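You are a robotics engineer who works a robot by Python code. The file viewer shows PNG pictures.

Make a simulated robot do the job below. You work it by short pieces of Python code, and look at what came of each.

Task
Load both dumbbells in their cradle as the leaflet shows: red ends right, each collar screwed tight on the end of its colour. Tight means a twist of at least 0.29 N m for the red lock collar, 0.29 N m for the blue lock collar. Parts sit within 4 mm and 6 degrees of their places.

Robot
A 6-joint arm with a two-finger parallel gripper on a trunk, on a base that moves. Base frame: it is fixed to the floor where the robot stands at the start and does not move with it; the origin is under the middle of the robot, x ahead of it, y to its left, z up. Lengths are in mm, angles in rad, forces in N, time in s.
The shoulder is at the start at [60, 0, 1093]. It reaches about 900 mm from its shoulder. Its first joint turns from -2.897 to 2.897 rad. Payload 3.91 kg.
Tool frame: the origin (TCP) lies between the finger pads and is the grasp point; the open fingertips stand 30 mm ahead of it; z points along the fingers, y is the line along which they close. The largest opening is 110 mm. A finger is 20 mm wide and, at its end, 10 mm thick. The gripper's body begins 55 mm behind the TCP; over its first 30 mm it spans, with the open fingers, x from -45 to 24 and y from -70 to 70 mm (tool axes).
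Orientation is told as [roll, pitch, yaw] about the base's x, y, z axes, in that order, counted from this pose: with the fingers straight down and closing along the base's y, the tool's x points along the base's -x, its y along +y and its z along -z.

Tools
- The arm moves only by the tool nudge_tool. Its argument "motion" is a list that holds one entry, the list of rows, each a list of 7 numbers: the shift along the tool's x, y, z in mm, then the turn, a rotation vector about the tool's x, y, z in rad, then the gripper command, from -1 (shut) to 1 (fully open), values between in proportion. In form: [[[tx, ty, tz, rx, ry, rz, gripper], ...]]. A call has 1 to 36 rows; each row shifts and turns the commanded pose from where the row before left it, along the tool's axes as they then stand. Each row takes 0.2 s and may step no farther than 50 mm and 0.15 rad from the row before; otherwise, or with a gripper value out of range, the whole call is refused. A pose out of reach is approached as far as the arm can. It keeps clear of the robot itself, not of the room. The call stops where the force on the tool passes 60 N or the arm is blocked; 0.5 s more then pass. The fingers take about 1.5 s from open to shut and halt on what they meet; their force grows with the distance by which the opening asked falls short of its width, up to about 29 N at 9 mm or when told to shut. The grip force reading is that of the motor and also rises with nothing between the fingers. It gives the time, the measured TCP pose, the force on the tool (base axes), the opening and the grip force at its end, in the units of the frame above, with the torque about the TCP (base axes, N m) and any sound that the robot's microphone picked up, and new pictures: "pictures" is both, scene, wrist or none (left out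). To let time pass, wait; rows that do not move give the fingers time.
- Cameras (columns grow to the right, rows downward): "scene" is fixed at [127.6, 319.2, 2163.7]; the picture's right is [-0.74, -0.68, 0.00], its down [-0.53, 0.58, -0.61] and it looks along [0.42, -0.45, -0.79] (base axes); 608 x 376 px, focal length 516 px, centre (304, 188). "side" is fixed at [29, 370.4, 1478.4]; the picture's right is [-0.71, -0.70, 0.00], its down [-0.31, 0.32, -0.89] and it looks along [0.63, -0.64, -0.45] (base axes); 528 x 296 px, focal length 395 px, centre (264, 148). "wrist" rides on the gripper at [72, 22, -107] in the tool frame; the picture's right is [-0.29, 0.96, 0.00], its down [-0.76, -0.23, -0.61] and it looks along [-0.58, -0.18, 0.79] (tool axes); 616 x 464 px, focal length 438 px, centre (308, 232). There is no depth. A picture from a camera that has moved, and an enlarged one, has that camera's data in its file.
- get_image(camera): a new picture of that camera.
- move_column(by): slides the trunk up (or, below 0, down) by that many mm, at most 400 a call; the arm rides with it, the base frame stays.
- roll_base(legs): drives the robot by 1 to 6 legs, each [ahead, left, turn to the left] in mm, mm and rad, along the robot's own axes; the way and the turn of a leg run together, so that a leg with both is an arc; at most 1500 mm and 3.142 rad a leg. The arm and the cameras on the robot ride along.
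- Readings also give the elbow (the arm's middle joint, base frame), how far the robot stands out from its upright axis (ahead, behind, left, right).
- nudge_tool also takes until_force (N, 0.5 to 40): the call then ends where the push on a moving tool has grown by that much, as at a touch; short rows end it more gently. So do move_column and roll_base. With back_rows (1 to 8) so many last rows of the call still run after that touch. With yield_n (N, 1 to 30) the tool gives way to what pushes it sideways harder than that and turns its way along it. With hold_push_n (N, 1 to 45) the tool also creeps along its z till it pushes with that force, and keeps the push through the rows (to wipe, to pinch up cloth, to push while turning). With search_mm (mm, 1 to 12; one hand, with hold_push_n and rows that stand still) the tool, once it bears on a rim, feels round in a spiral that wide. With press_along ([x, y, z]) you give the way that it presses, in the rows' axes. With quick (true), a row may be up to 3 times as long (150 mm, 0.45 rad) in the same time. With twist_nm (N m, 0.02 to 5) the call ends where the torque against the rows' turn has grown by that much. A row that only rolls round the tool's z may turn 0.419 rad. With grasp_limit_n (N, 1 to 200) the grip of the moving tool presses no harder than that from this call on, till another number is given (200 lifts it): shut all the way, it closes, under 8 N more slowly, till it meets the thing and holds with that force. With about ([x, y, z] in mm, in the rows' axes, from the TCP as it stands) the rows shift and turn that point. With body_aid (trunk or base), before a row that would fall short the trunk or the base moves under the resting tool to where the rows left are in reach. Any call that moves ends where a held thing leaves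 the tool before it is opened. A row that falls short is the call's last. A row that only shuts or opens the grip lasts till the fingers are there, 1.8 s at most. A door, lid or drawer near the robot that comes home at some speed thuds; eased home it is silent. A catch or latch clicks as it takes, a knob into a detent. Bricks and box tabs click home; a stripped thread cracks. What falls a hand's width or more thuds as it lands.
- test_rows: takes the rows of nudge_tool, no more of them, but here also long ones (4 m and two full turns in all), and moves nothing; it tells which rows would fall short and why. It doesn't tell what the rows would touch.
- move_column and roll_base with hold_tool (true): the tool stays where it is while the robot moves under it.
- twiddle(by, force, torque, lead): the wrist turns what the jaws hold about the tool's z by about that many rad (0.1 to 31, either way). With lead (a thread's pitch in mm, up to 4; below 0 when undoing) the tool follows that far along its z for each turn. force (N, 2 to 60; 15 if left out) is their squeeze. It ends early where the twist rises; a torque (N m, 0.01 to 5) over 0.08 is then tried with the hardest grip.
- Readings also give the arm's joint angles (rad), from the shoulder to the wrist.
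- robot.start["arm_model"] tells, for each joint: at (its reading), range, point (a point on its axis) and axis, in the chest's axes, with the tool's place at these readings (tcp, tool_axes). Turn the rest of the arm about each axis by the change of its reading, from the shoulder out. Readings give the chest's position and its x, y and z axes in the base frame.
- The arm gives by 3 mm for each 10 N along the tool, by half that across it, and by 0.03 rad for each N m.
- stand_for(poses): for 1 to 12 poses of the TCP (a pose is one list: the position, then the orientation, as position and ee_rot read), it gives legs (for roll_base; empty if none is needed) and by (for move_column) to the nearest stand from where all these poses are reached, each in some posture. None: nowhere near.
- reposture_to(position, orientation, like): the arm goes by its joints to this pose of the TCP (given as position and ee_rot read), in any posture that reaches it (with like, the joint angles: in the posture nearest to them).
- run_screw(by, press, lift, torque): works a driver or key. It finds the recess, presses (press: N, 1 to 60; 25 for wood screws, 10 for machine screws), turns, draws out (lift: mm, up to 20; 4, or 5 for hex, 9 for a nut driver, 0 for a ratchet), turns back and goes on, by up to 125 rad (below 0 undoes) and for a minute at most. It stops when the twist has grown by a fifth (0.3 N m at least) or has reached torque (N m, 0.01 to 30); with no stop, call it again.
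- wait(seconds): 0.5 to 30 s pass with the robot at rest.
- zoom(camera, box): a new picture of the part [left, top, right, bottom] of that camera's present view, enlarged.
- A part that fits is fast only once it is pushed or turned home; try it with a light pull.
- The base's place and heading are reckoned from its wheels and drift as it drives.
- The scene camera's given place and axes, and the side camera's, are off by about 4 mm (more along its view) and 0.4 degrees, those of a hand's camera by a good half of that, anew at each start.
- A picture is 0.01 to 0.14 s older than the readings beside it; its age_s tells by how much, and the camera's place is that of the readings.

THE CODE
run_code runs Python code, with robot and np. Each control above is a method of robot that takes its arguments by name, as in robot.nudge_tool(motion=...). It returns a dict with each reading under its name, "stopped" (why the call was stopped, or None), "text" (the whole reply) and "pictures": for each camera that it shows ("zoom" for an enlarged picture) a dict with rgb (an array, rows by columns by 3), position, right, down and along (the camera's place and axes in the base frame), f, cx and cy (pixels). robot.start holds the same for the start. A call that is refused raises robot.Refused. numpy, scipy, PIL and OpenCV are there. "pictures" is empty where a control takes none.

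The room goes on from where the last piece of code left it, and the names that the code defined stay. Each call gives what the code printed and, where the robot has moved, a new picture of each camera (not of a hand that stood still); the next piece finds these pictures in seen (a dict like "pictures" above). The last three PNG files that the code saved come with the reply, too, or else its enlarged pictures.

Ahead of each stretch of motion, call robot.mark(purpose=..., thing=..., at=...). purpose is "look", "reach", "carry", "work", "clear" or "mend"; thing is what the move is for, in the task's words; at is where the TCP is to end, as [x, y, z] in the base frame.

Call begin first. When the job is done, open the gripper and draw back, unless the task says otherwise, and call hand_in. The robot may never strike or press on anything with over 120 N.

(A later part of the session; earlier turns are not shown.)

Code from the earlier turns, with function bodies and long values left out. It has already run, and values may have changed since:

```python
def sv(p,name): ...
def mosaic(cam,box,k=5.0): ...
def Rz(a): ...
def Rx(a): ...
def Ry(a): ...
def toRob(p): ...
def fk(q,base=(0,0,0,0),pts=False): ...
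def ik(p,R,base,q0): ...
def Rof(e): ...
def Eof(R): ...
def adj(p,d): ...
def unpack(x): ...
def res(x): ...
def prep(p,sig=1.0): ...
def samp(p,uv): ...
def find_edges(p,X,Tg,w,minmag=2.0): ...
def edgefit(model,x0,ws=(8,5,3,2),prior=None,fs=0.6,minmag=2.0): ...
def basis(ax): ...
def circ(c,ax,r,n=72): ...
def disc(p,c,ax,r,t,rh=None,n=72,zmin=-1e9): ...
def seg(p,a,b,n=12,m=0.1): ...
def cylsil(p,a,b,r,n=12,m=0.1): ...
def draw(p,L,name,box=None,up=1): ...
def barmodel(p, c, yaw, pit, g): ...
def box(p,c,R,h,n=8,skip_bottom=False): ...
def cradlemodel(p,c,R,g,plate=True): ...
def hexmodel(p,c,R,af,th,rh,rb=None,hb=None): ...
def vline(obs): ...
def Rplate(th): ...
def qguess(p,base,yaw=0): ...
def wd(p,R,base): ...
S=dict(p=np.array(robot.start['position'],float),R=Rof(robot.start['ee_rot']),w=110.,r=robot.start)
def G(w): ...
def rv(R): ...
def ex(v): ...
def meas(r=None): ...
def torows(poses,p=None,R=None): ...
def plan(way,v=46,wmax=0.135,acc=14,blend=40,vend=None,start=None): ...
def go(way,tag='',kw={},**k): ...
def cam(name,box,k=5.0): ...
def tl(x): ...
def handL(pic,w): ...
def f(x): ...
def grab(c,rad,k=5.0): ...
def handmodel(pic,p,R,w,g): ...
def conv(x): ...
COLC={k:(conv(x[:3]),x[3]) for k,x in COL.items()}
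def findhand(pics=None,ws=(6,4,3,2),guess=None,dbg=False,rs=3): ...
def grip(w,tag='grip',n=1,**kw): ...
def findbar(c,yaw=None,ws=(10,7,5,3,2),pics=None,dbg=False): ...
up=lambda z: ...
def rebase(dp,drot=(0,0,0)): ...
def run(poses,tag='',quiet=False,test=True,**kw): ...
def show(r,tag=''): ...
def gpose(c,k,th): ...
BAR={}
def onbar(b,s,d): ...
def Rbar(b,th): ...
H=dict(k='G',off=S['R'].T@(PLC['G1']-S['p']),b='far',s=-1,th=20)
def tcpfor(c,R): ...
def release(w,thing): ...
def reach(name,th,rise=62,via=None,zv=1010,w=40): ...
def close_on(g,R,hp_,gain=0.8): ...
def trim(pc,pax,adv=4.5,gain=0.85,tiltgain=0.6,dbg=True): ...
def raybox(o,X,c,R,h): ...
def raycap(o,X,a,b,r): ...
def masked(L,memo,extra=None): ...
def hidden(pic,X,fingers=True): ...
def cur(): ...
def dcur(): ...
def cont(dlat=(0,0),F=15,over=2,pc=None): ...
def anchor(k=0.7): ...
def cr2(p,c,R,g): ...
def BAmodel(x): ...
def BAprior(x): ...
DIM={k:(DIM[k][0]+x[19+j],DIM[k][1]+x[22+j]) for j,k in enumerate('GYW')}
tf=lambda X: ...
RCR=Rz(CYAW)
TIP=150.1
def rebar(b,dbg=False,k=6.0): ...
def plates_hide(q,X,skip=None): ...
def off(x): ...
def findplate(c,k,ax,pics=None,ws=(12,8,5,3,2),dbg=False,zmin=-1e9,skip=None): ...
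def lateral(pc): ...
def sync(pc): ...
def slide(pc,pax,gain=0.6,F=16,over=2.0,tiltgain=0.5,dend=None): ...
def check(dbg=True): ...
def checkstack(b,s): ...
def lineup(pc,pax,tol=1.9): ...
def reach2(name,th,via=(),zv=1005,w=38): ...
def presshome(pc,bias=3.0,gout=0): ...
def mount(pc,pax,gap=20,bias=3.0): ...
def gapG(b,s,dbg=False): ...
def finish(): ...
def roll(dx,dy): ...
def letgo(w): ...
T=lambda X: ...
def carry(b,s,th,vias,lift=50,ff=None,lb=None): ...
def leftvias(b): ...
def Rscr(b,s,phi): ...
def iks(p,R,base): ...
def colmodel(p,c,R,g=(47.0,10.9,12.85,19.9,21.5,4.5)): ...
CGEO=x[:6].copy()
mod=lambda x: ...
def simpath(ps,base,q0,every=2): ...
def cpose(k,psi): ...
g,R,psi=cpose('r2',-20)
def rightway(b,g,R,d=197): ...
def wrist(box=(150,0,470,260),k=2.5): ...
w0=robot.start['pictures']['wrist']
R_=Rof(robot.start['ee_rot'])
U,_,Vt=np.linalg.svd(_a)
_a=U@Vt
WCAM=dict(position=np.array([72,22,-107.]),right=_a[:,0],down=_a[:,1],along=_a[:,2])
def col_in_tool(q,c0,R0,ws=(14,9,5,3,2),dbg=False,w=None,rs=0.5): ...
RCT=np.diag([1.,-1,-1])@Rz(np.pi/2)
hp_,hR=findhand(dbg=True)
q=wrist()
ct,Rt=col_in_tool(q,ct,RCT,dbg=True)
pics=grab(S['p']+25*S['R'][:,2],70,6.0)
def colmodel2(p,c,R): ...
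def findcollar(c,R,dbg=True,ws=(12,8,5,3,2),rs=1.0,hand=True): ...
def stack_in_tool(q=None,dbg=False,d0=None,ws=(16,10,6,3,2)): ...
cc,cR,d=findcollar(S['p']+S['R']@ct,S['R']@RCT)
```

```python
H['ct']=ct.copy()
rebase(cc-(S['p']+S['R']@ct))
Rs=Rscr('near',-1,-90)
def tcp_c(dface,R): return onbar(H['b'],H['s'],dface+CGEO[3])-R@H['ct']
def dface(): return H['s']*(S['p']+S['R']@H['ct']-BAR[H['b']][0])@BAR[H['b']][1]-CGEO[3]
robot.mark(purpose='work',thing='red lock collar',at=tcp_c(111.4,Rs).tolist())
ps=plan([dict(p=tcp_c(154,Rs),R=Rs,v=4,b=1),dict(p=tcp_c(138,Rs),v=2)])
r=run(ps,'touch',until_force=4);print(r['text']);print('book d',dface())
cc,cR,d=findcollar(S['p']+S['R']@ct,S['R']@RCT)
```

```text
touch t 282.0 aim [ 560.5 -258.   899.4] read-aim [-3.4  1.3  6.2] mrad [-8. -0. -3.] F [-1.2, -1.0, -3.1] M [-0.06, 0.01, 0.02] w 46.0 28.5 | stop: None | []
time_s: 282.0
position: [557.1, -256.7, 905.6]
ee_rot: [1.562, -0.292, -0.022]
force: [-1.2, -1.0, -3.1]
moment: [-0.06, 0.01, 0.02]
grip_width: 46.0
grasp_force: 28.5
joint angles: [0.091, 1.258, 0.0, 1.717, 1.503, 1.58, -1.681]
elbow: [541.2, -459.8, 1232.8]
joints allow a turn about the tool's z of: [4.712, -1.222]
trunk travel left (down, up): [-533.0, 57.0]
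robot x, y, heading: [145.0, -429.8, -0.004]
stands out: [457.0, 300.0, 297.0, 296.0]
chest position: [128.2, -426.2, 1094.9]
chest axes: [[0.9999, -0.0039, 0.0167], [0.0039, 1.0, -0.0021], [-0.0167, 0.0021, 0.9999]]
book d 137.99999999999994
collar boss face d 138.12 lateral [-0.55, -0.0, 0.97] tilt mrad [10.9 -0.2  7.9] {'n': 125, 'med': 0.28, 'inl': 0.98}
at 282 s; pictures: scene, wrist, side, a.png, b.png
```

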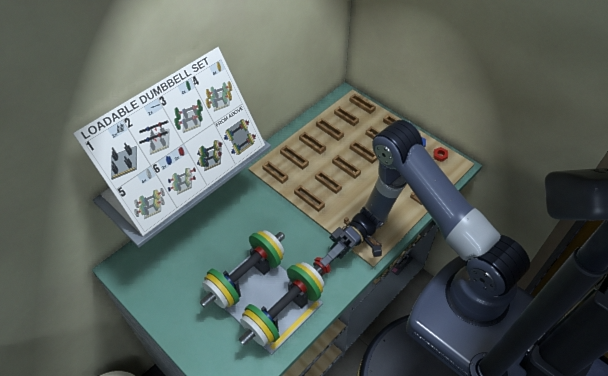

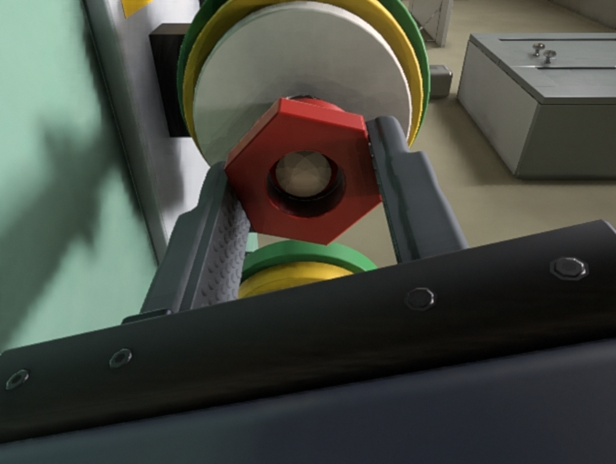

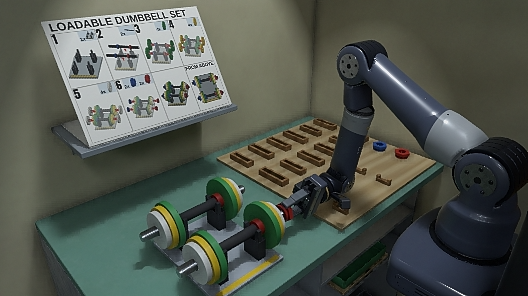

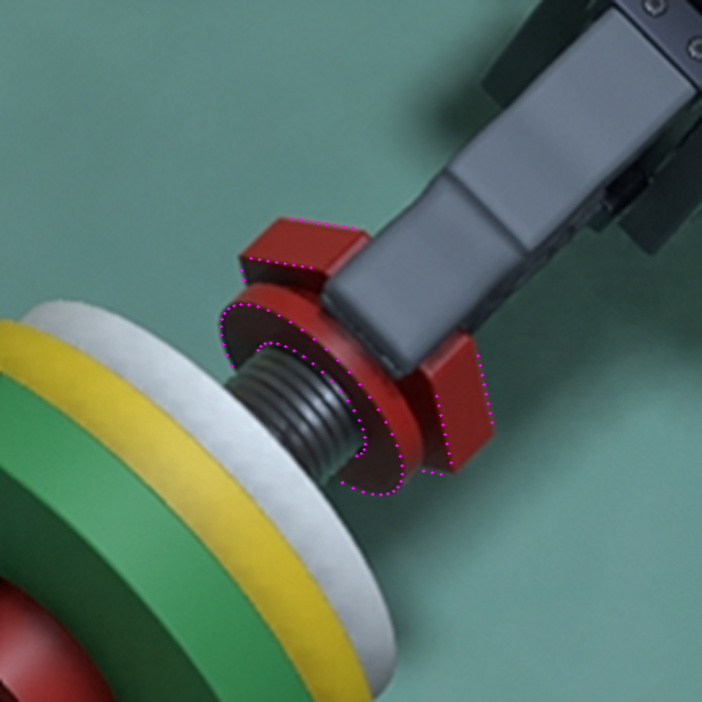

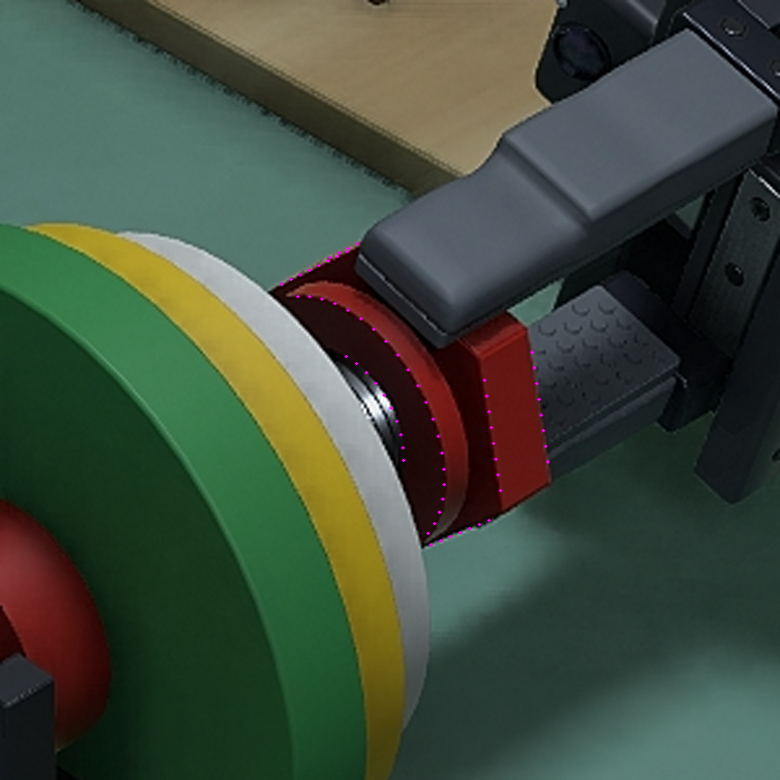

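```python
rebase([-0.2,0,0.5])
ps=plan([dict(p=tcp_c(135,Rs),R=Rs,v=3,b=1),dict(p=tcp_c(112,Rs),v=2)])
r=run(ps,'touch',until_force=4);print('book d',dface())
cc,cR,d=findcollar(S['p']+S['R']@ct,S['R']@RCT)
q=wrist();col_in_tool(q,ct,RCT,dbg=True);
```

```text
touch t 283.3 aim [ 560.6 -251.2  899.4] read-aim [-1.7  1.3  6. ] mrad [-3. -1. -4.] F [-0.3, 1.4, -3.2] M [-0.04, -0.01, -0.09] w 46.0 28.6 | stop: stopped in row 4: the force on the tool changed by as much as was asked; the commanded pose now lies on the row's line, as far along as the tool got | []
book d 131.16722599966113
collar boss face d 131.77 lateral [-0.16, -0.0, 0.08] tilt mrad [16.2 -0.3 -1.6] {'n': 105, 'med': 0.31, 'inl': 0.99}
collar in tool [0.65, 0.21, 14.47] mrad [6.7 0.6 3.3] {'n': 64, 'med': 0.23, 'inl': 0.95}
at 283 s; pictures: scene, wrist, side, a.png, b.png, c.png
```

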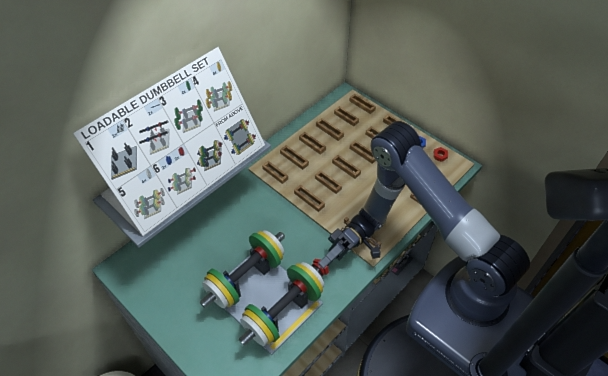

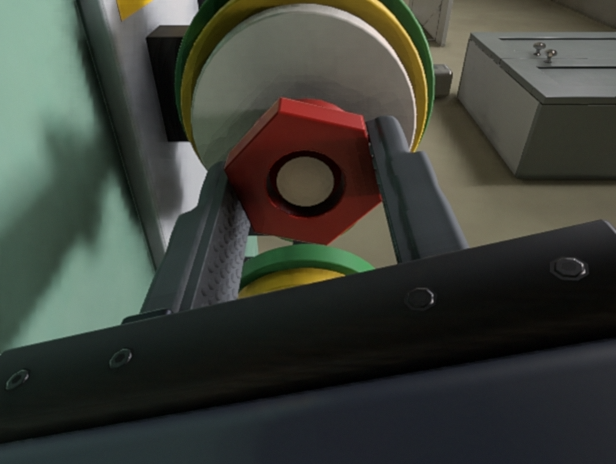

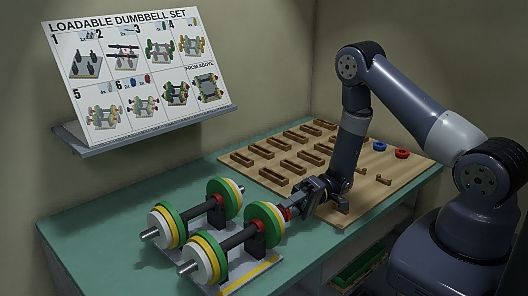

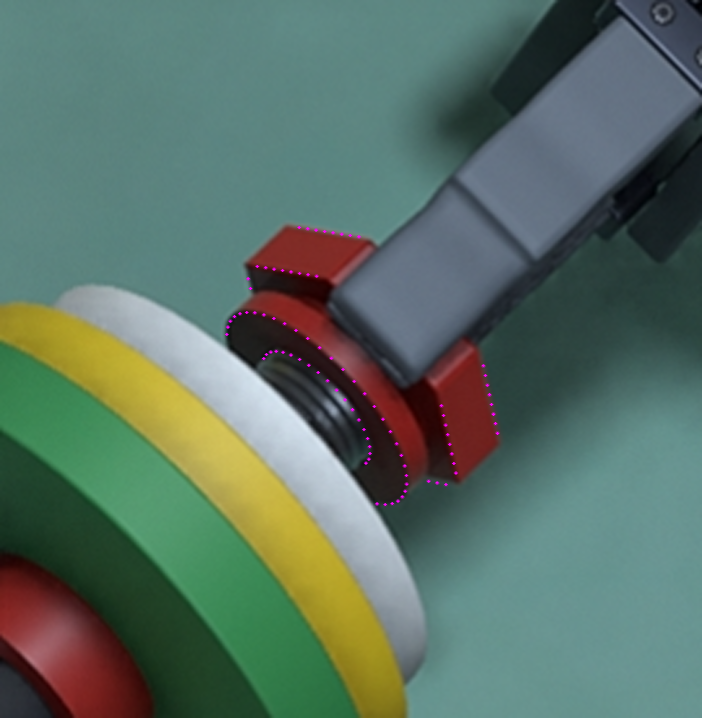

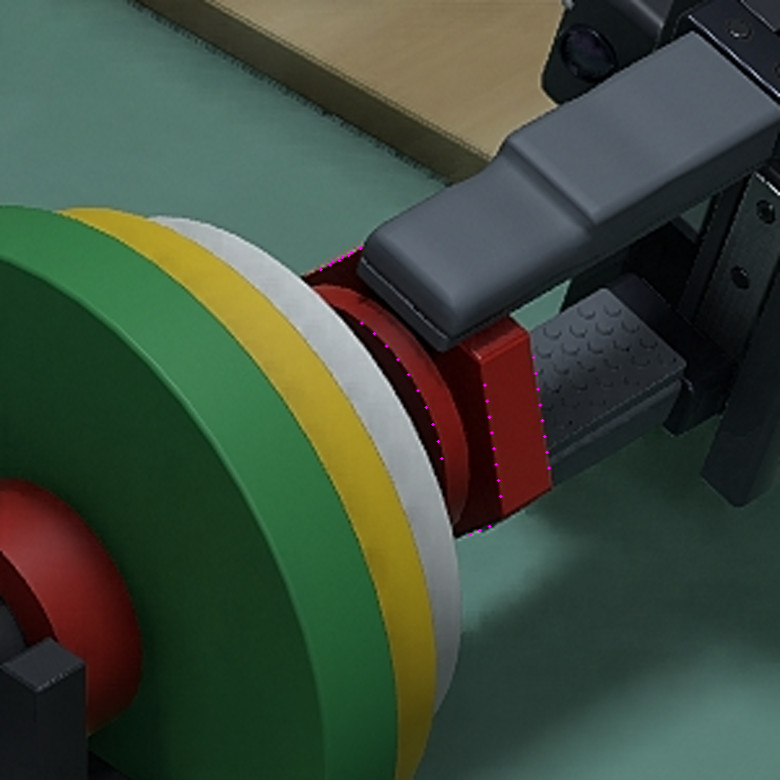

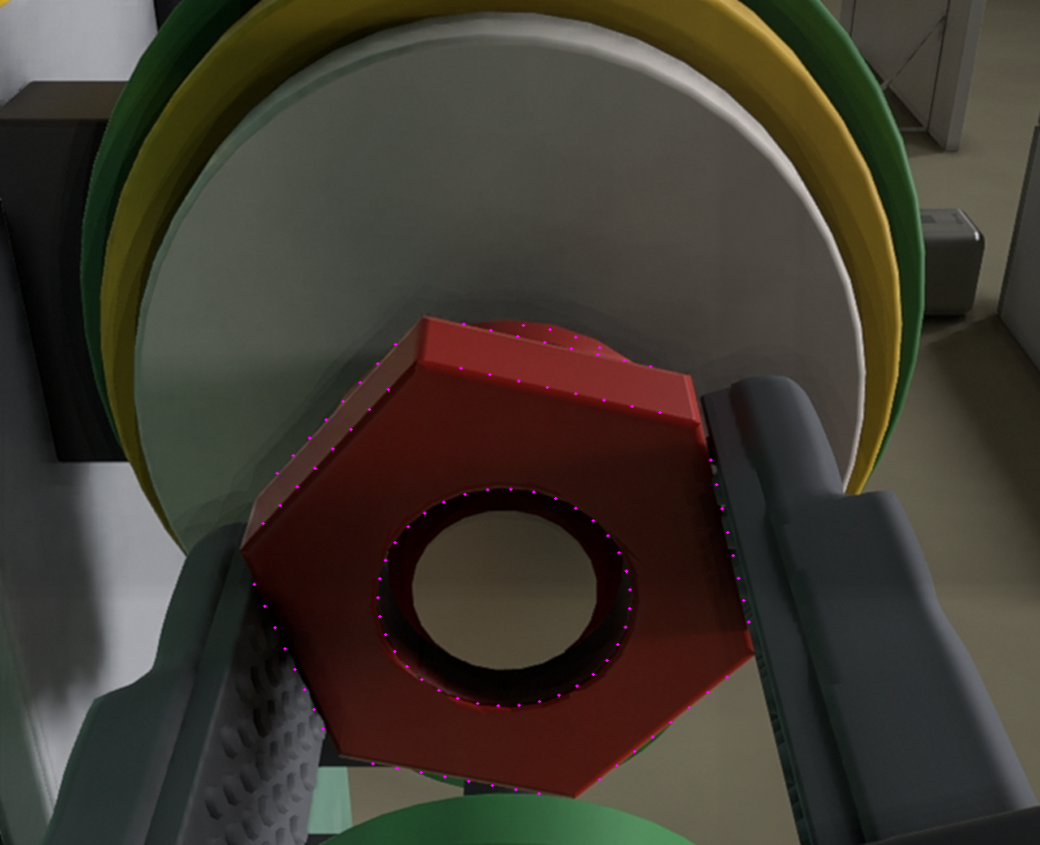

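```python
rebase([0,0,0.3])
ps=plan([dict(p=tcp_c(113,Rs),R=Rs,v=2)])
r=run(ps,'touch',until_force=9);print('book d',dface())
cc,cR,d=findcollar(S['p']+S['R']@ct,S['R']@RCT)
```

```text
touch t 284.6 aim [ 560.7 -249.4  899.7] read-aim [-1.7 -0.5  5.6] mrad [-2.  1. -6.] F [-1.1, -2.5, 1.6] M [-0.03, 0.0, -0.05] w 46.0 28.7 | stop: stopped in row 4: the force on the tool changed by as much as was asked; the commanded pose now lies on the row's line, as far along as the tool got | []
book d 129.35050339969501
collar boss face d 132.16 lateral [0.31, 0.0, -0.59] tilt mrad [ 4.3 -0.1  0.8] {'n': 97, 'med': 0.38, 'inl': 0.98}
at 285 s; pictures: scene, wrist, side, a.png, b.png
```

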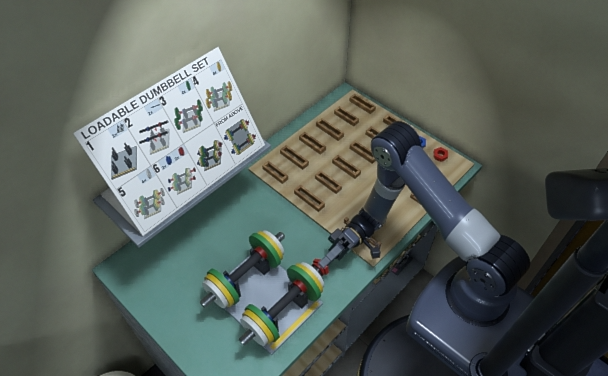

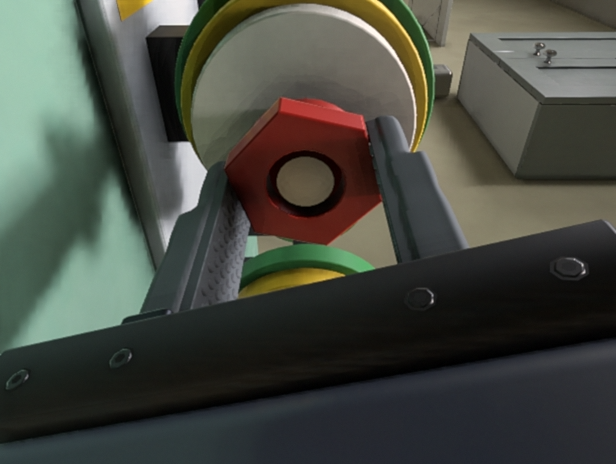

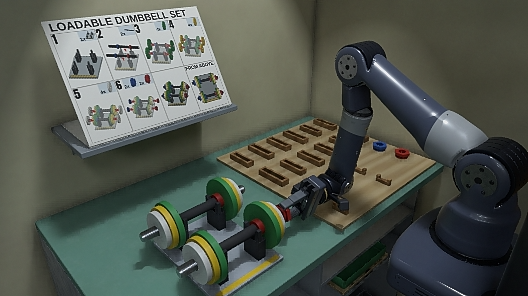

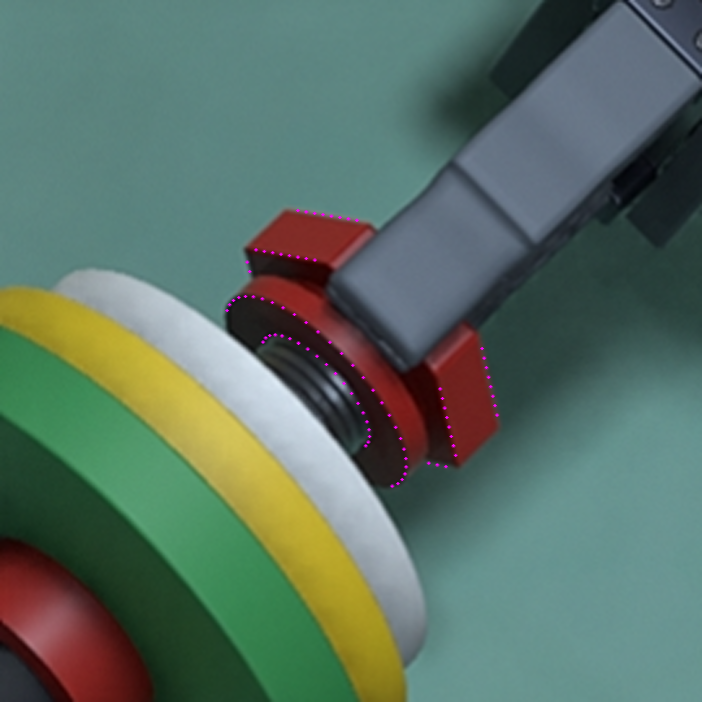

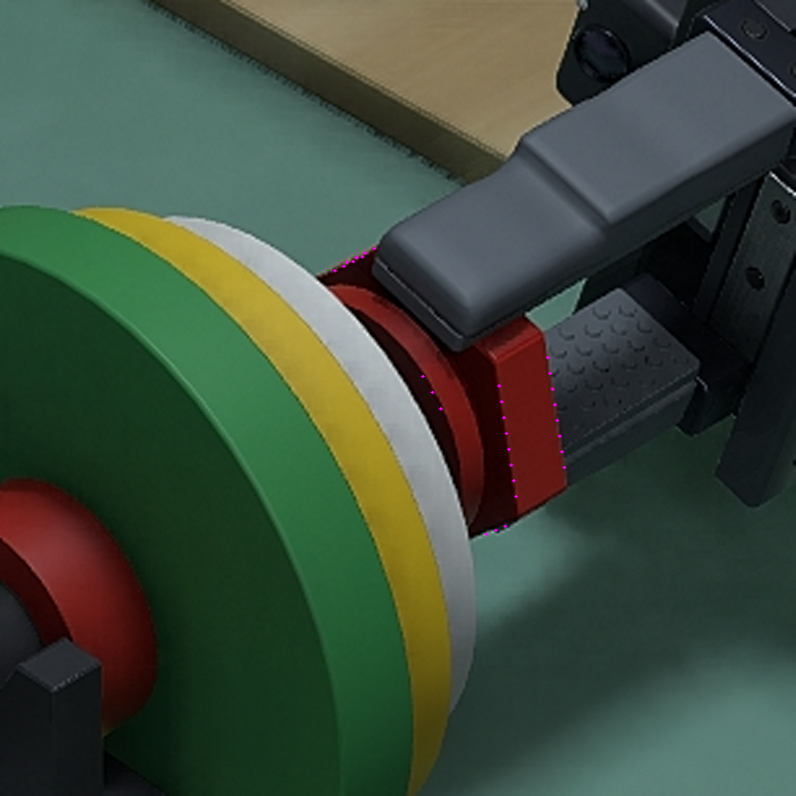

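```python
def tipdepth(q=None,dbg=False,guess=0.0,z0=None):
    "how far the bar's tip stands out of the collar's hex face (mm), from the hand camera"
    q=q or wrist((205,70,410,265),3.0);c,Rc=col_in_tool(q,np.array([0,0,z0 or H['ct'][2]]),RCT,ws=(12,7,4,2),rs=2.0);a=Rc[:,2]
    best=None
    for g0 in(guess,guess-1.5,guess+1.5):
        def mod(x): X,T,_=circ(c+a*x[0]+[x[1],x[2],0],a,9.43,60);return [(q,X,T,np.ones(60,bool))]
        x,inf=edgefit(mod,[g0,0,0],ws=(8,5,3,2),prior=lambda x:x[1:]*[25,8])
        sc=inf['n']*inf['inl']
        if best is None or sc>best[0]: best=(sc,x,inf)
    sc,x,inf=best
    if dbg: draw(q,mod(x),'c.png',up=1.5)
    print('tip out',x.round(2).tolist(),inf,'-> boss face d',round(TIP-x[0]-CGEO[3],2));return TIP-x[0]-CGEO[3],c
tipdepth(guess=-2,dbg=True)
def turnposes(phi0,phi1,adv,n,w,ease=True):
    "roll about the collar's axis, advancing by adv"
    p0,R0=S['p'],S['R'];c=p0+R0@np.r_[H['ct'][:2],0];out=[]
    u=np.ones(n)
    if ease: u[0]=u[-1]=0.6
    for t in np.cumsum(u)/u.sum():
        R=R0@Rz(np.radians(phi1-phi0)*t);out.append((c+R0[:,2]*adv*t-R@np.r_[H['ct'][:2],0],R,w))
    return out
r=run(turnposes(-90,90,1.4,12,0),'turn',twist_nm=0.25);print(r['text'])
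tipdepth(guess=-1,dbg=True)
```

```text
collar in tool [0.65, 0.28, 14.5] mrad [ 2.9 -0.  -0.6] {'n': 67, 'med': 0.34, 'inl': 0.96}
tip out [-1.11, 0.48, 0.16] {'n': 56, 'med': 0.17, 'inl': 0.96} -> boss face d 131.1
turn t 287.4 aim [ 559.7 -248.   899.7] read-aim [-2.6  1.4  4.5] mrad [ 2.  0. -5.] F [2.2, -0.1, -0.1] M [0.16, -0.04, 0.05] w 46.0 28.5 | stop: None | []
time_s: 287.4
position: [557.1, -246.6, 904.2]
ee_rot: [-1.573, 0.291, 3.114]
force: [2.2, -0.1, -0.1]
moment: [0.16, -0.04, 0.05]
grip_width: 46.0
grasp_force: 28.5
joint angles: [0.066, 1.264, 0.0, 1.719, 1.527, 1.581, 1.454]
elbow: [546.4, -453.0, 1230.9]
joints allow a turn about the tool's z of: [1.571, -4.363]
trunk travel left (down, up): [-533.0, 57.0]
robot x, y, heading: [145.1, -429.8, -0.004]
stands out: [509.0, 300.0, 297.0, 296.0]
chest position: [128.4, -426.2, 1095.0]
chest axes: [[0.9999, -0.0041, 0.0165], [0.0041, 1.0, -0.0021], [-0.0165, 0.0022, 0.9999]]
collar in tool [0.64, 0.23, 14.61] mrad [ 0.3  0.7 -0.8] {'n': 57, 'med': 0.3, 'inl': 0.84}
tip out [0.76, 0.0, 0.09] {'n': 56, 'med': 0.16, 'inl': 1.0} -> boss face d 129.23
at 287 s; pictures: scene, wrist, side, c.png
```

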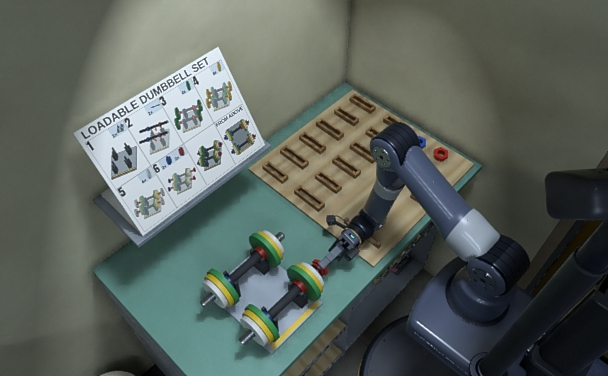

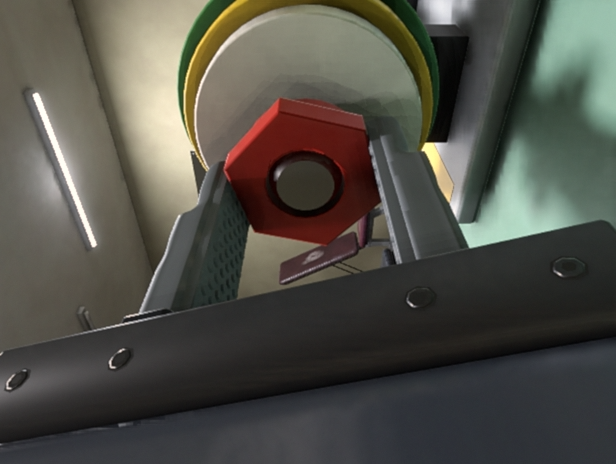

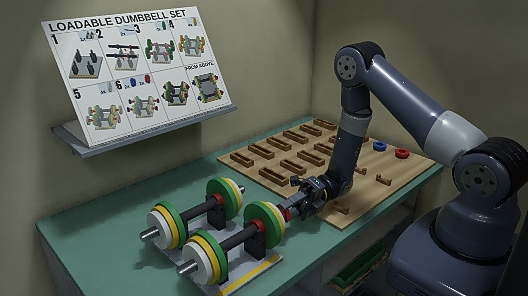

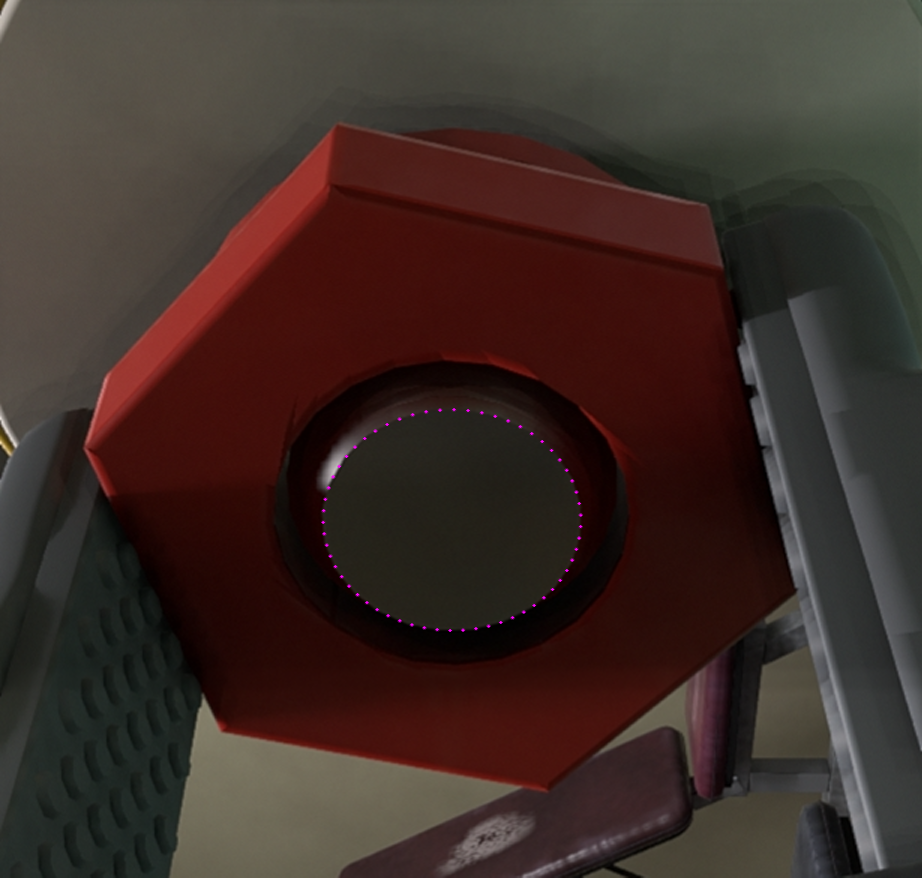

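```python
def stroke(adv=2.0,tw=0.2,n=9,dshift=0.0,lat=(0,0)):
    b,s=H['b'],H['s'];H['ct']=np.array([0,0,H['ct'][2]])
    d=dface()+dshift;R0=S['R'];p0=S['p'].copy();H['lat']=H.get('lat',np.zeros(3))+RCR@[lat[0],0,lat[1]]
    R1=Rscr(b,s,-90);p1=tcp_c(d,R1)+H['lat'];ang=rv(R0.T@Rscr(b,s,0))[2]-np.pi/2
    nb=int(np.ceil(abs(ang)/0.40));ps=[(p0,R0,61)]
    for i in range(1,nb+1):
        t=i/nb;ps.append((p0+(p1-p0)*t,R0@Rz(ang*t),61))
    ps.append((p1,ps[-1][1],0))
    r=run(ps,'regrip',test=False)
    assert not r['stopped'] and 44.5<r['grip_width']<48
    return run(turnposes(-90,90,adv,n,0),'turn',test=False,twist_nm=tw)
r=stroke(2.0);d1,_=tipdepth(guess=2.7);print('book',dface())
r=stroke(2.0);d2,_=tipdepth(guess=TIP-CGEO[3]-d1+2,dbg=True);print('book',dface())
```

```text
regrip t 290.9 aim [ 560.2 -248.   899.4] read-aim [-0.8 -0.8  5.6] mrad [-2. -9. -5.] F [0.9, 2.3, 2.6] M [0.0, 0.05, -0.01] w 46.0 29.1 | stop: None | []
turn t 293.2 aim [ 560.3 -246.   899.4] read-aim [-2.8  1.2  5.3] mrad [ 3.  1. -0.] F [-2.9, 6.0, 0.1] M [0.15, -0.04, -0.09] w 46.0 28.9 | stop: None | []
collar in tool [1.24, 0.53, 13.92] mrad [ 5.5 53.   1.8] {'n': 60, 'med': 0.43, 'inl': 0.9}
tip out [3.51, 0.74, -0.03] {'n': 37, 'med': 0.38, 'inl': 0.95} -> boss face d 126.48
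book 125.95050339969498
regrip t 297.4 aim [ 560.3 -246.   899.4] read-aim [-2.4 -1.4  5.8] mrad [-1. -7. -4.] F [1.1, 1.9, 1.1] M [0.1, -0.01, 0.0] w 46.0 29.1 | stop: None | []
turn t 299.6 aim [ 560.3 -244.   899.4] read-aim [-2.6 -0.1  5.4] mrad [ 2. -4. -3.] F [0.1, 2.0, 5.5] M [0.12, -0.04, -0.07] w 46.0 29.0 | stop: None | []
collar in tool [-0.48, 0.55, 16.58] mrad [28.1 17.7 16.4] {'n': 60, 'med': 0.28, 'inl': 0.85}
tip out [6.13, 0.59, -0.37] {'n': 49, 'med': 0.42, 'inl': 0.9} -> boss face d 123.86
book 123.95050339969495
at 300 s; pictures: scene, wrist, side, c.png
```

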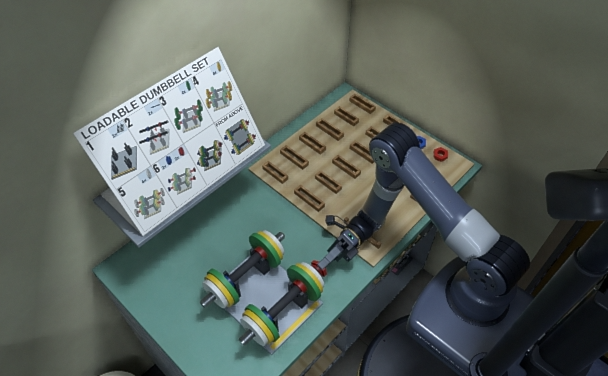

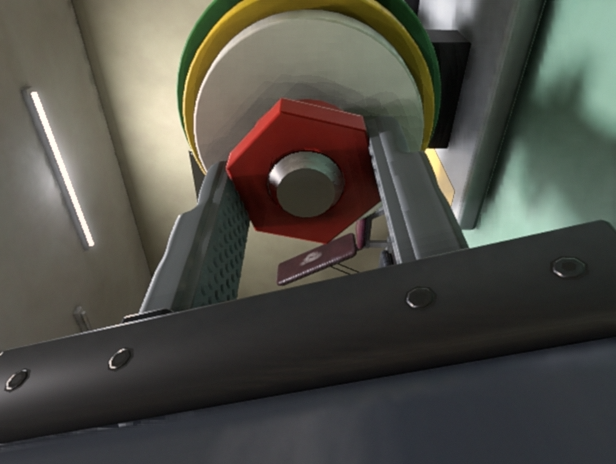

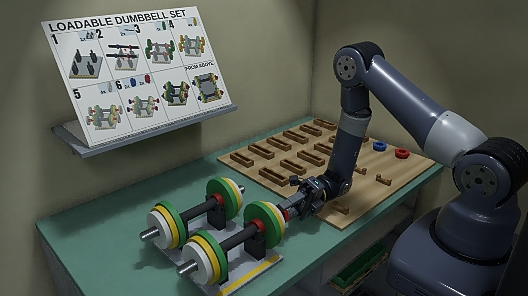

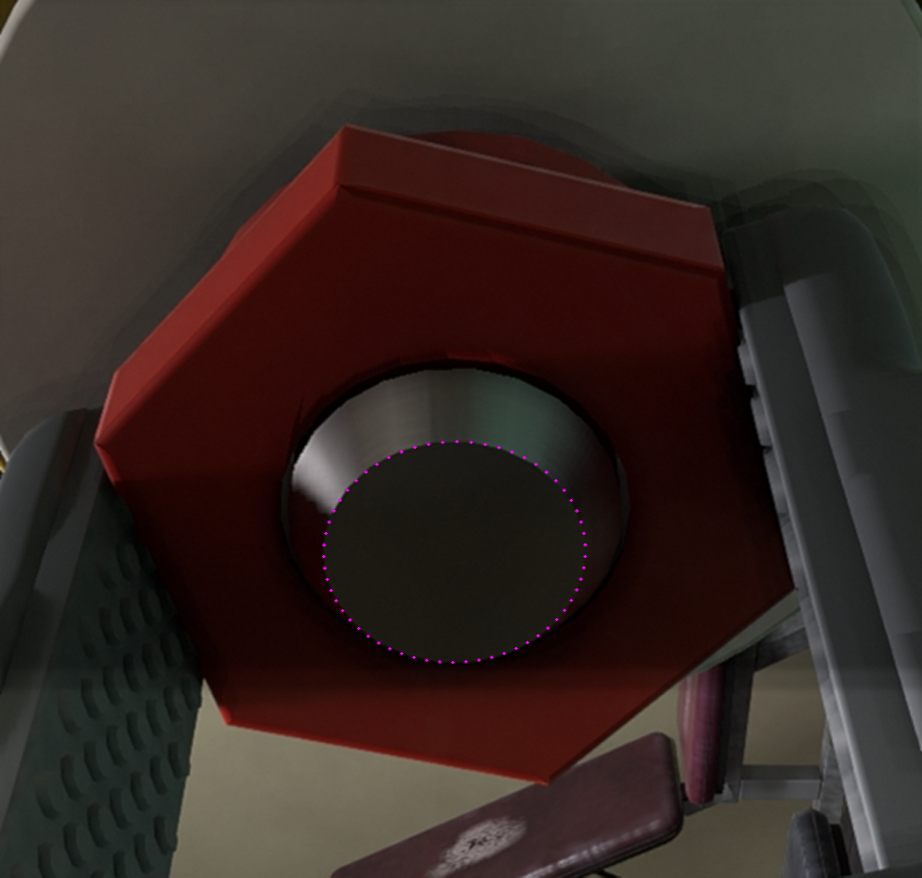

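```python
def cmeas(dbg=False):
    cc,cR,d=findcollar(S['p']+S['R']@H['ct'],S['R']@RCT,dbg=dbg,ws=(8,5,3,2),rs=3.0);return d
d=cmeas()
r=stroke(2.4,dshift=-0.7,lat=(0,0.5));d=cmeas();print('book',dface())
r=stroke(2.4);d=cmeas(True);print('book',dface());tipdepth(guess=TIP-CGEO[3]-d,dbg=True)
```

```text
collar boss face d 124.92 lateral [0.51, 0.0, -1.32] tilt mrad [ 1.6 -0.  -0.4] {'n': 59, 'med': 0.18, 'inl': 1.0}
regrip t 303.4 aim [ 560.3 -243.3  899.9] read-aim [-2.5 -0.4  5. ] mrad [ -4.  -5. -10.] F [0.4, 2.0, 1.6] M [0.02, 0.04, 0.0] w 46.0 28.7 | stop: None | []
turn t 305.6 aim [ 560.4 -240.9  899.9] read-aim [-2.  -0.1  5.1] mrad [-1. -4.  3.] F [-1.9, 0.7, -0.5] M [0.17, -0.05, 0.3] w 46.0 28.3 | stop: None | []
collar boss face d 122.27 lateral [0.49, 0.0, -1.09] tilt mrad [-0.   0.  -0.4] {'n': 50, 'med': 0.15, 'inl': 0.96}
book 120.85050339969493
regrip t 309.0 aim [ 560.4 -240.9  899.9] read-aim [-2.1 -0.5  4.3] mrad [ 0. -5. -1.] F [0.5, 1.2, 2.5] M [0.04, 0.02, -0.05] w 46.0 28.4 | stop: None | []
turn t 311.2 aim [ 560.4 -238.5  899.9] read-aim [-1.9  0.3  4.3] mrad [ 0. -5. -1.] F [-2.0, -0.1, -0.7] M [-0.03, -0.04, 0.02] w 46.0 28.6 | stop: None | []
collar boss face d 119.49 lateral [0.27, 0.0, -0.38] tilt mrad [ 0.1 -0.  -0.1] {'n': 38, 'med': 0.12, 'inl': 1.0}
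book 118.45050339969492
collar in tool [0.42, 0.5, 14.62] mrad [ 3.8 53.2 -0.6] {'n': 60, 'med': 0.46, 'inl': 0.88}
tip out [12.01, 1.8, 0.29] {'n': 35, 'med': 0.35, 'inl': 0.8} -> boss face d 117.98
at 311 s; pictures: scene, wrist, side, a.png, b.png, c.png
```

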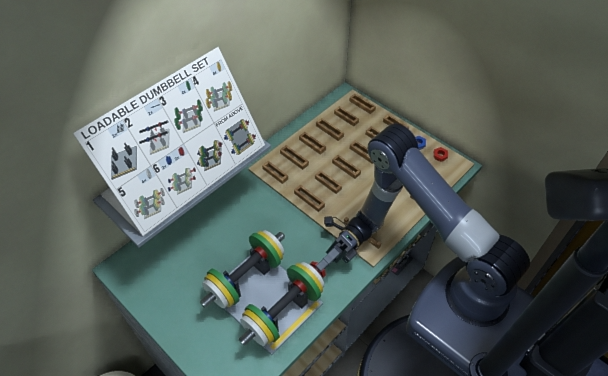

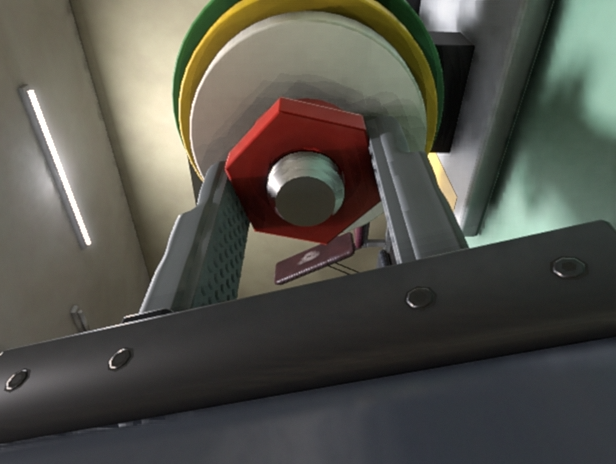

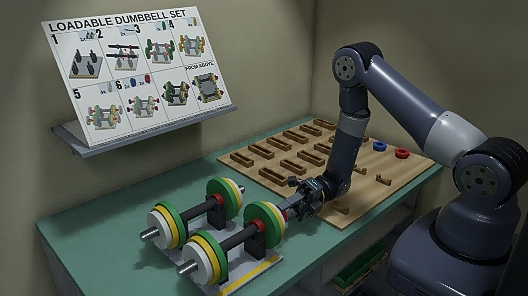

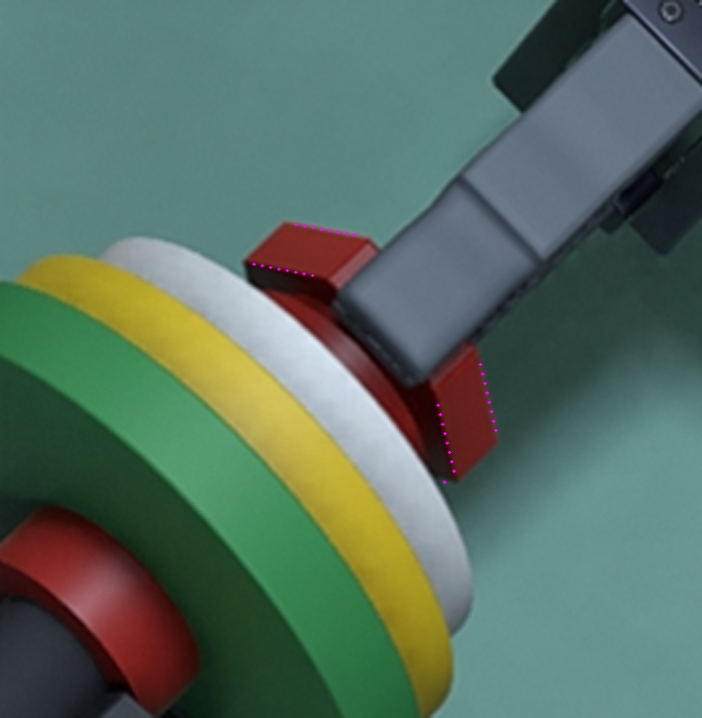

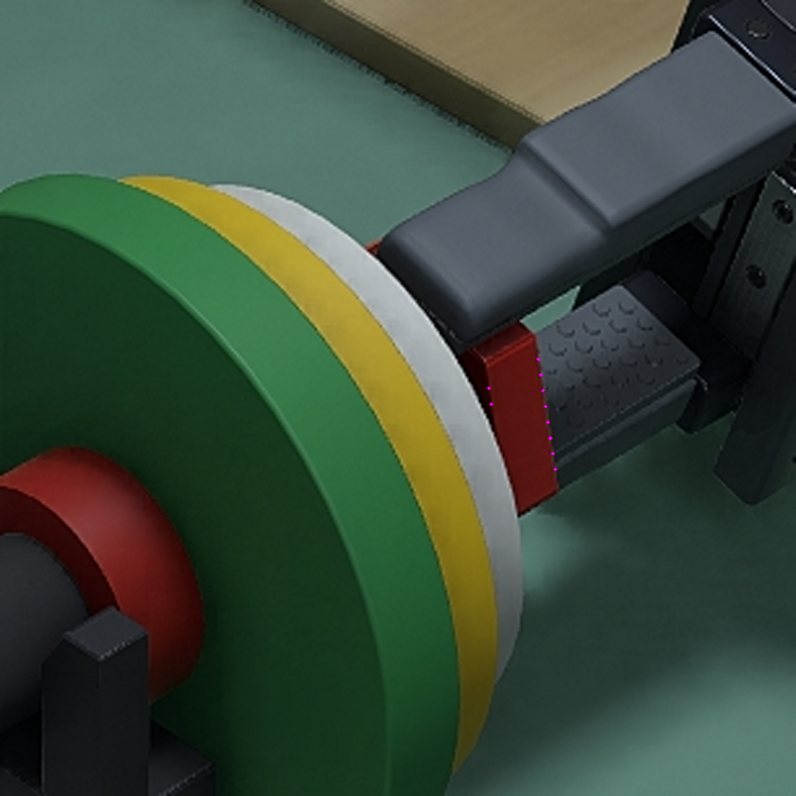

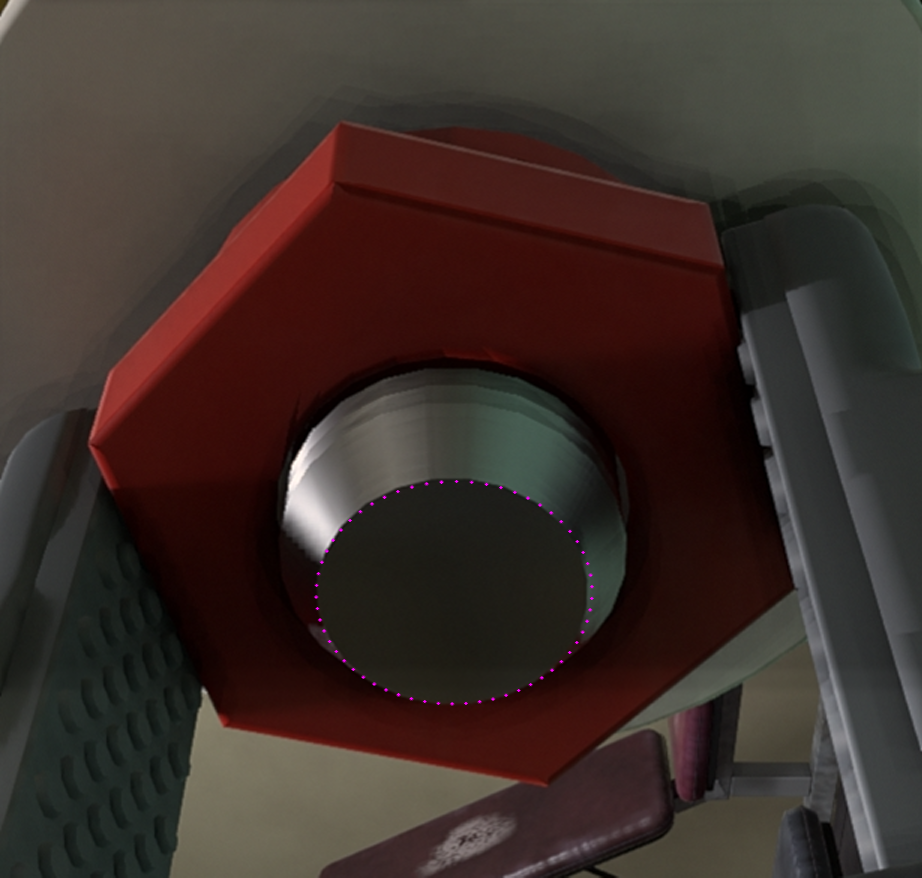

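```python
for i in range(2):
    r=stroke(2.5)
    if r['stopped']: break
print('book',dface())
if not r['stopped']: r=stroke(2.5,tw=0.2,n=18)
print(r['text']);print('book',dface())
def phinow(): return np.degrees(rv(Rscr(H['b'],H['s'],0).T@S['R'])[2])
print(phinow());tipdepth(guess=TIP-CGEO[3]-dface()-0.7,dbg=True)
```

```text
regrip t 314.9 aim [ 560.4 -238.5  899.9] read-aim [-0.8 -2.1  5.3] mrad [-6. -4. -5.] F [-1.9, -0.4, 2.4] M [0.02, 0.01, -0.03] w 46.0 28.5 | stop: None | []
turn t 317.1 aim [ 560.5 -236.   899.9] read-aim [-2.2 -1.4  5.1] mrad [ 5. -4. -2.] F [-0.3, 0.1, 4.6] M [0.11, -0.02, 0.27] w 46.0 28.2 | stop: None | []
regrip t 320.9 aim [ 560.5 -236.   899.9] read-aim [-2.6  0.2  3.8] mrad [-3. -5. -3.] F [-2.7, 0.0, 2.9] M [0.05, 0.03, -0.02] w 46.0 28.9 | stop: None | []
turn t 323.1 aim [ 560.5 -233.5  899.9] read-aim [-2.4 -0.3  5.2] mrad [ 3. -1. -3.] F [3.6, 1.3, 5.4] M [0.1, -0.07, 0.02] w 46.0 29.2 | stop: None | []
book 113.45050339969487
regrip t 327.1 aim [ 560.5 -233.5  899.9] read-aim [-1.   1.   5.2] mrad [-4. -4. -7.] F [0.3, 1.2, 2.3] M [-0.05, 0.03, -0.01] w 46.0 28.7 | stop: None | []
turn t 331.1 aim [ 560.6 -231.   899.9] read-aim [-2.1 -1.2  4.7] mrad [ 2.  0. -3.] F [-0.3, 3.3, 0.8] M [0.26, -0.04, 0.17] w 46.0 28.6 | stop: None | []
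time_s: 331.1
position: [558.5, -232.2, 904.6]
ee_rot: [-1.573, 0.291, 3.116]
force: [-0.3, 3.3, 0.8]
moment: [0.26, -0.04, 0.17]
grip_width: 46.0
grasp_force: 28.6
joint angles: [0.021, 1.264, 0.0, 1.716, 1.569, 1.574, 1.457]
elbow: [546.2, -437.0, 1229.7]
joints allow a turn about the tool's z of: [1.571, -4.363]
trunk travel left (down, up): [-533.0, 57.0]
robot x, y, heading: [145.0, -429.8, -0.004]
stands out: [510.0, 300.0, 297.0, 296.0]
chest position: [128.2, -425.9, 1094.9]
chest axes: [[0.9999, -0.0039, 0.0167], [0.0039, 1.0, -0.0023], [-0.0167, 0.0024, 0.9999]]
book 110.95050339969487
89.99999999999999
collar in tool [0.08, 0.58, 14.77] mrad [36.8 24.8 12.6] {'n': 65, 'med': 0.31, 'inl': 0.89}
tip out [17.21, 0.0, -1.09] {'n': 29, 'med': 0.46, 'inl': 0.83} -> boss face d 112.77
at 331 s; pictures: scene, wrist, side, c.png
```

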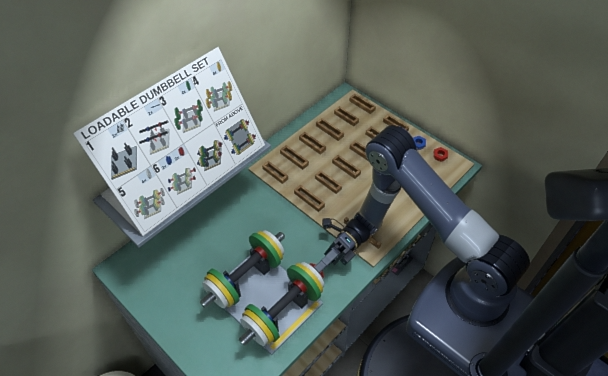

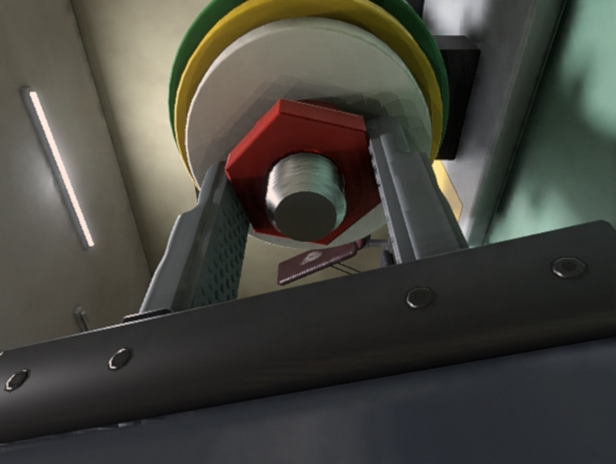

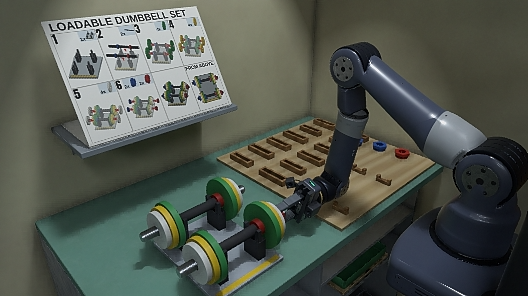

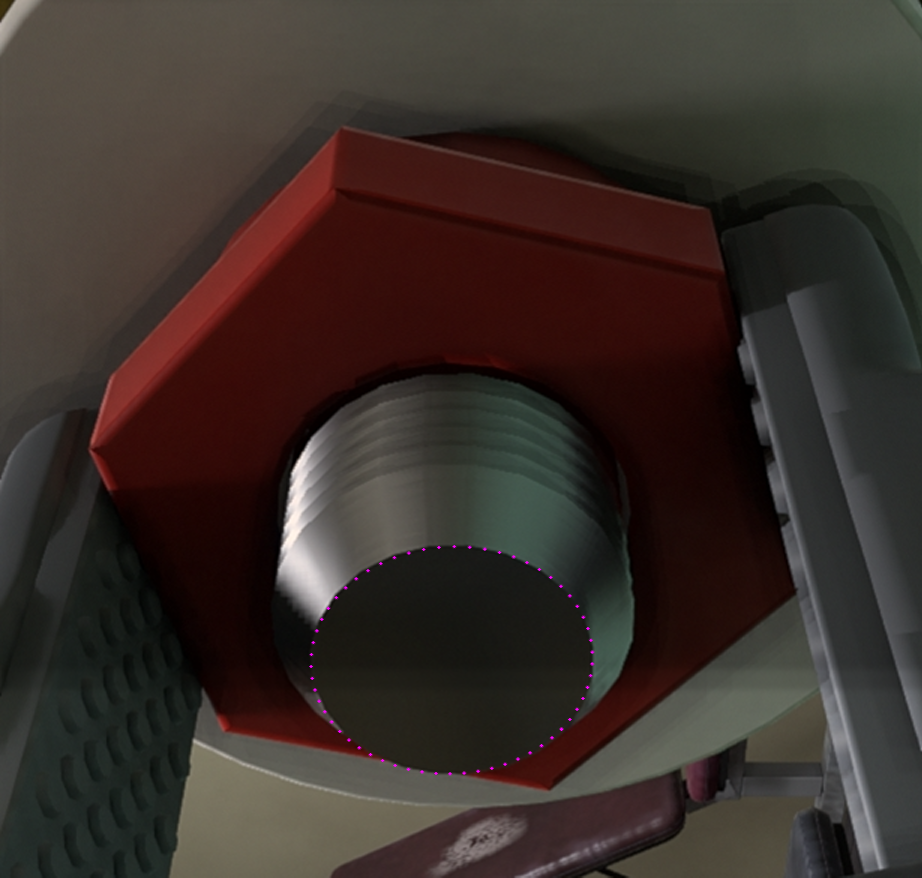

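```python
r=stroke(2.3,tw=0.25,n=26)
print(r['text']);print('book',dface(),phinow())
```

```text
regrip t 334.5 aim [ 560.6 -231.   899.9] read-aim [-1.1  0.4  4.4] mrad [-2. -4. -9.] F [-2.7, 0.3, 5.7] M [-0.12, 0.02, 0.0] w 46.0 28.8 | stop: None | []
turn t 335.6 aim [ 560.6 -230.8  899.9] read-aim [-2.6 -1.2  5.6] mrad [ 0. -5. -8.] F [-1.9, 2.0, -2.2] M [0.31, -0.02, 0.0] w 46.0 29.3 | stop: stopped in row 4: the torque grew by the amount asked; the commanded pose is now the measured one | []
time_s: 335.6
position: [558.0, -232.0, 905.5]
ee_rot: [1.571, -0.102, -0.029]
force: [-1.9, 2.0, -2.2]
moment: [0.31, -0.02, 0.0]
grip_width: 46.0
grasp_force: 29.3
joint angles: [0.023, 1.262, 0.0, 1.723, 1.574, 1.573, -1.499]
elbow: [544.7, -435.7, 1232.8]
joints allow a turn about the tool's z of: [4.538, -1.396]
trunk travel left (down, up): [-533.0, 57.0]
robot x, y, heading: [145.0, -429.8, -0.004]
stands out: [456.0, 300.0, 297.0, 296.0]
chest position: [128.1, -426.0, 1094.9]
chest axes: [[0.9999, -0.0038, 0.0168], [0.0039, 1.0, -0.0022], [-0.0168, 0.0023, 0.9999]]
stopped in row 4: the torque grew by the amount asked; the commanded pose is now the measured one
book 110.8084741016637 -78.88466363234498
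at 336 s; pictures: scene, wrist, side
```

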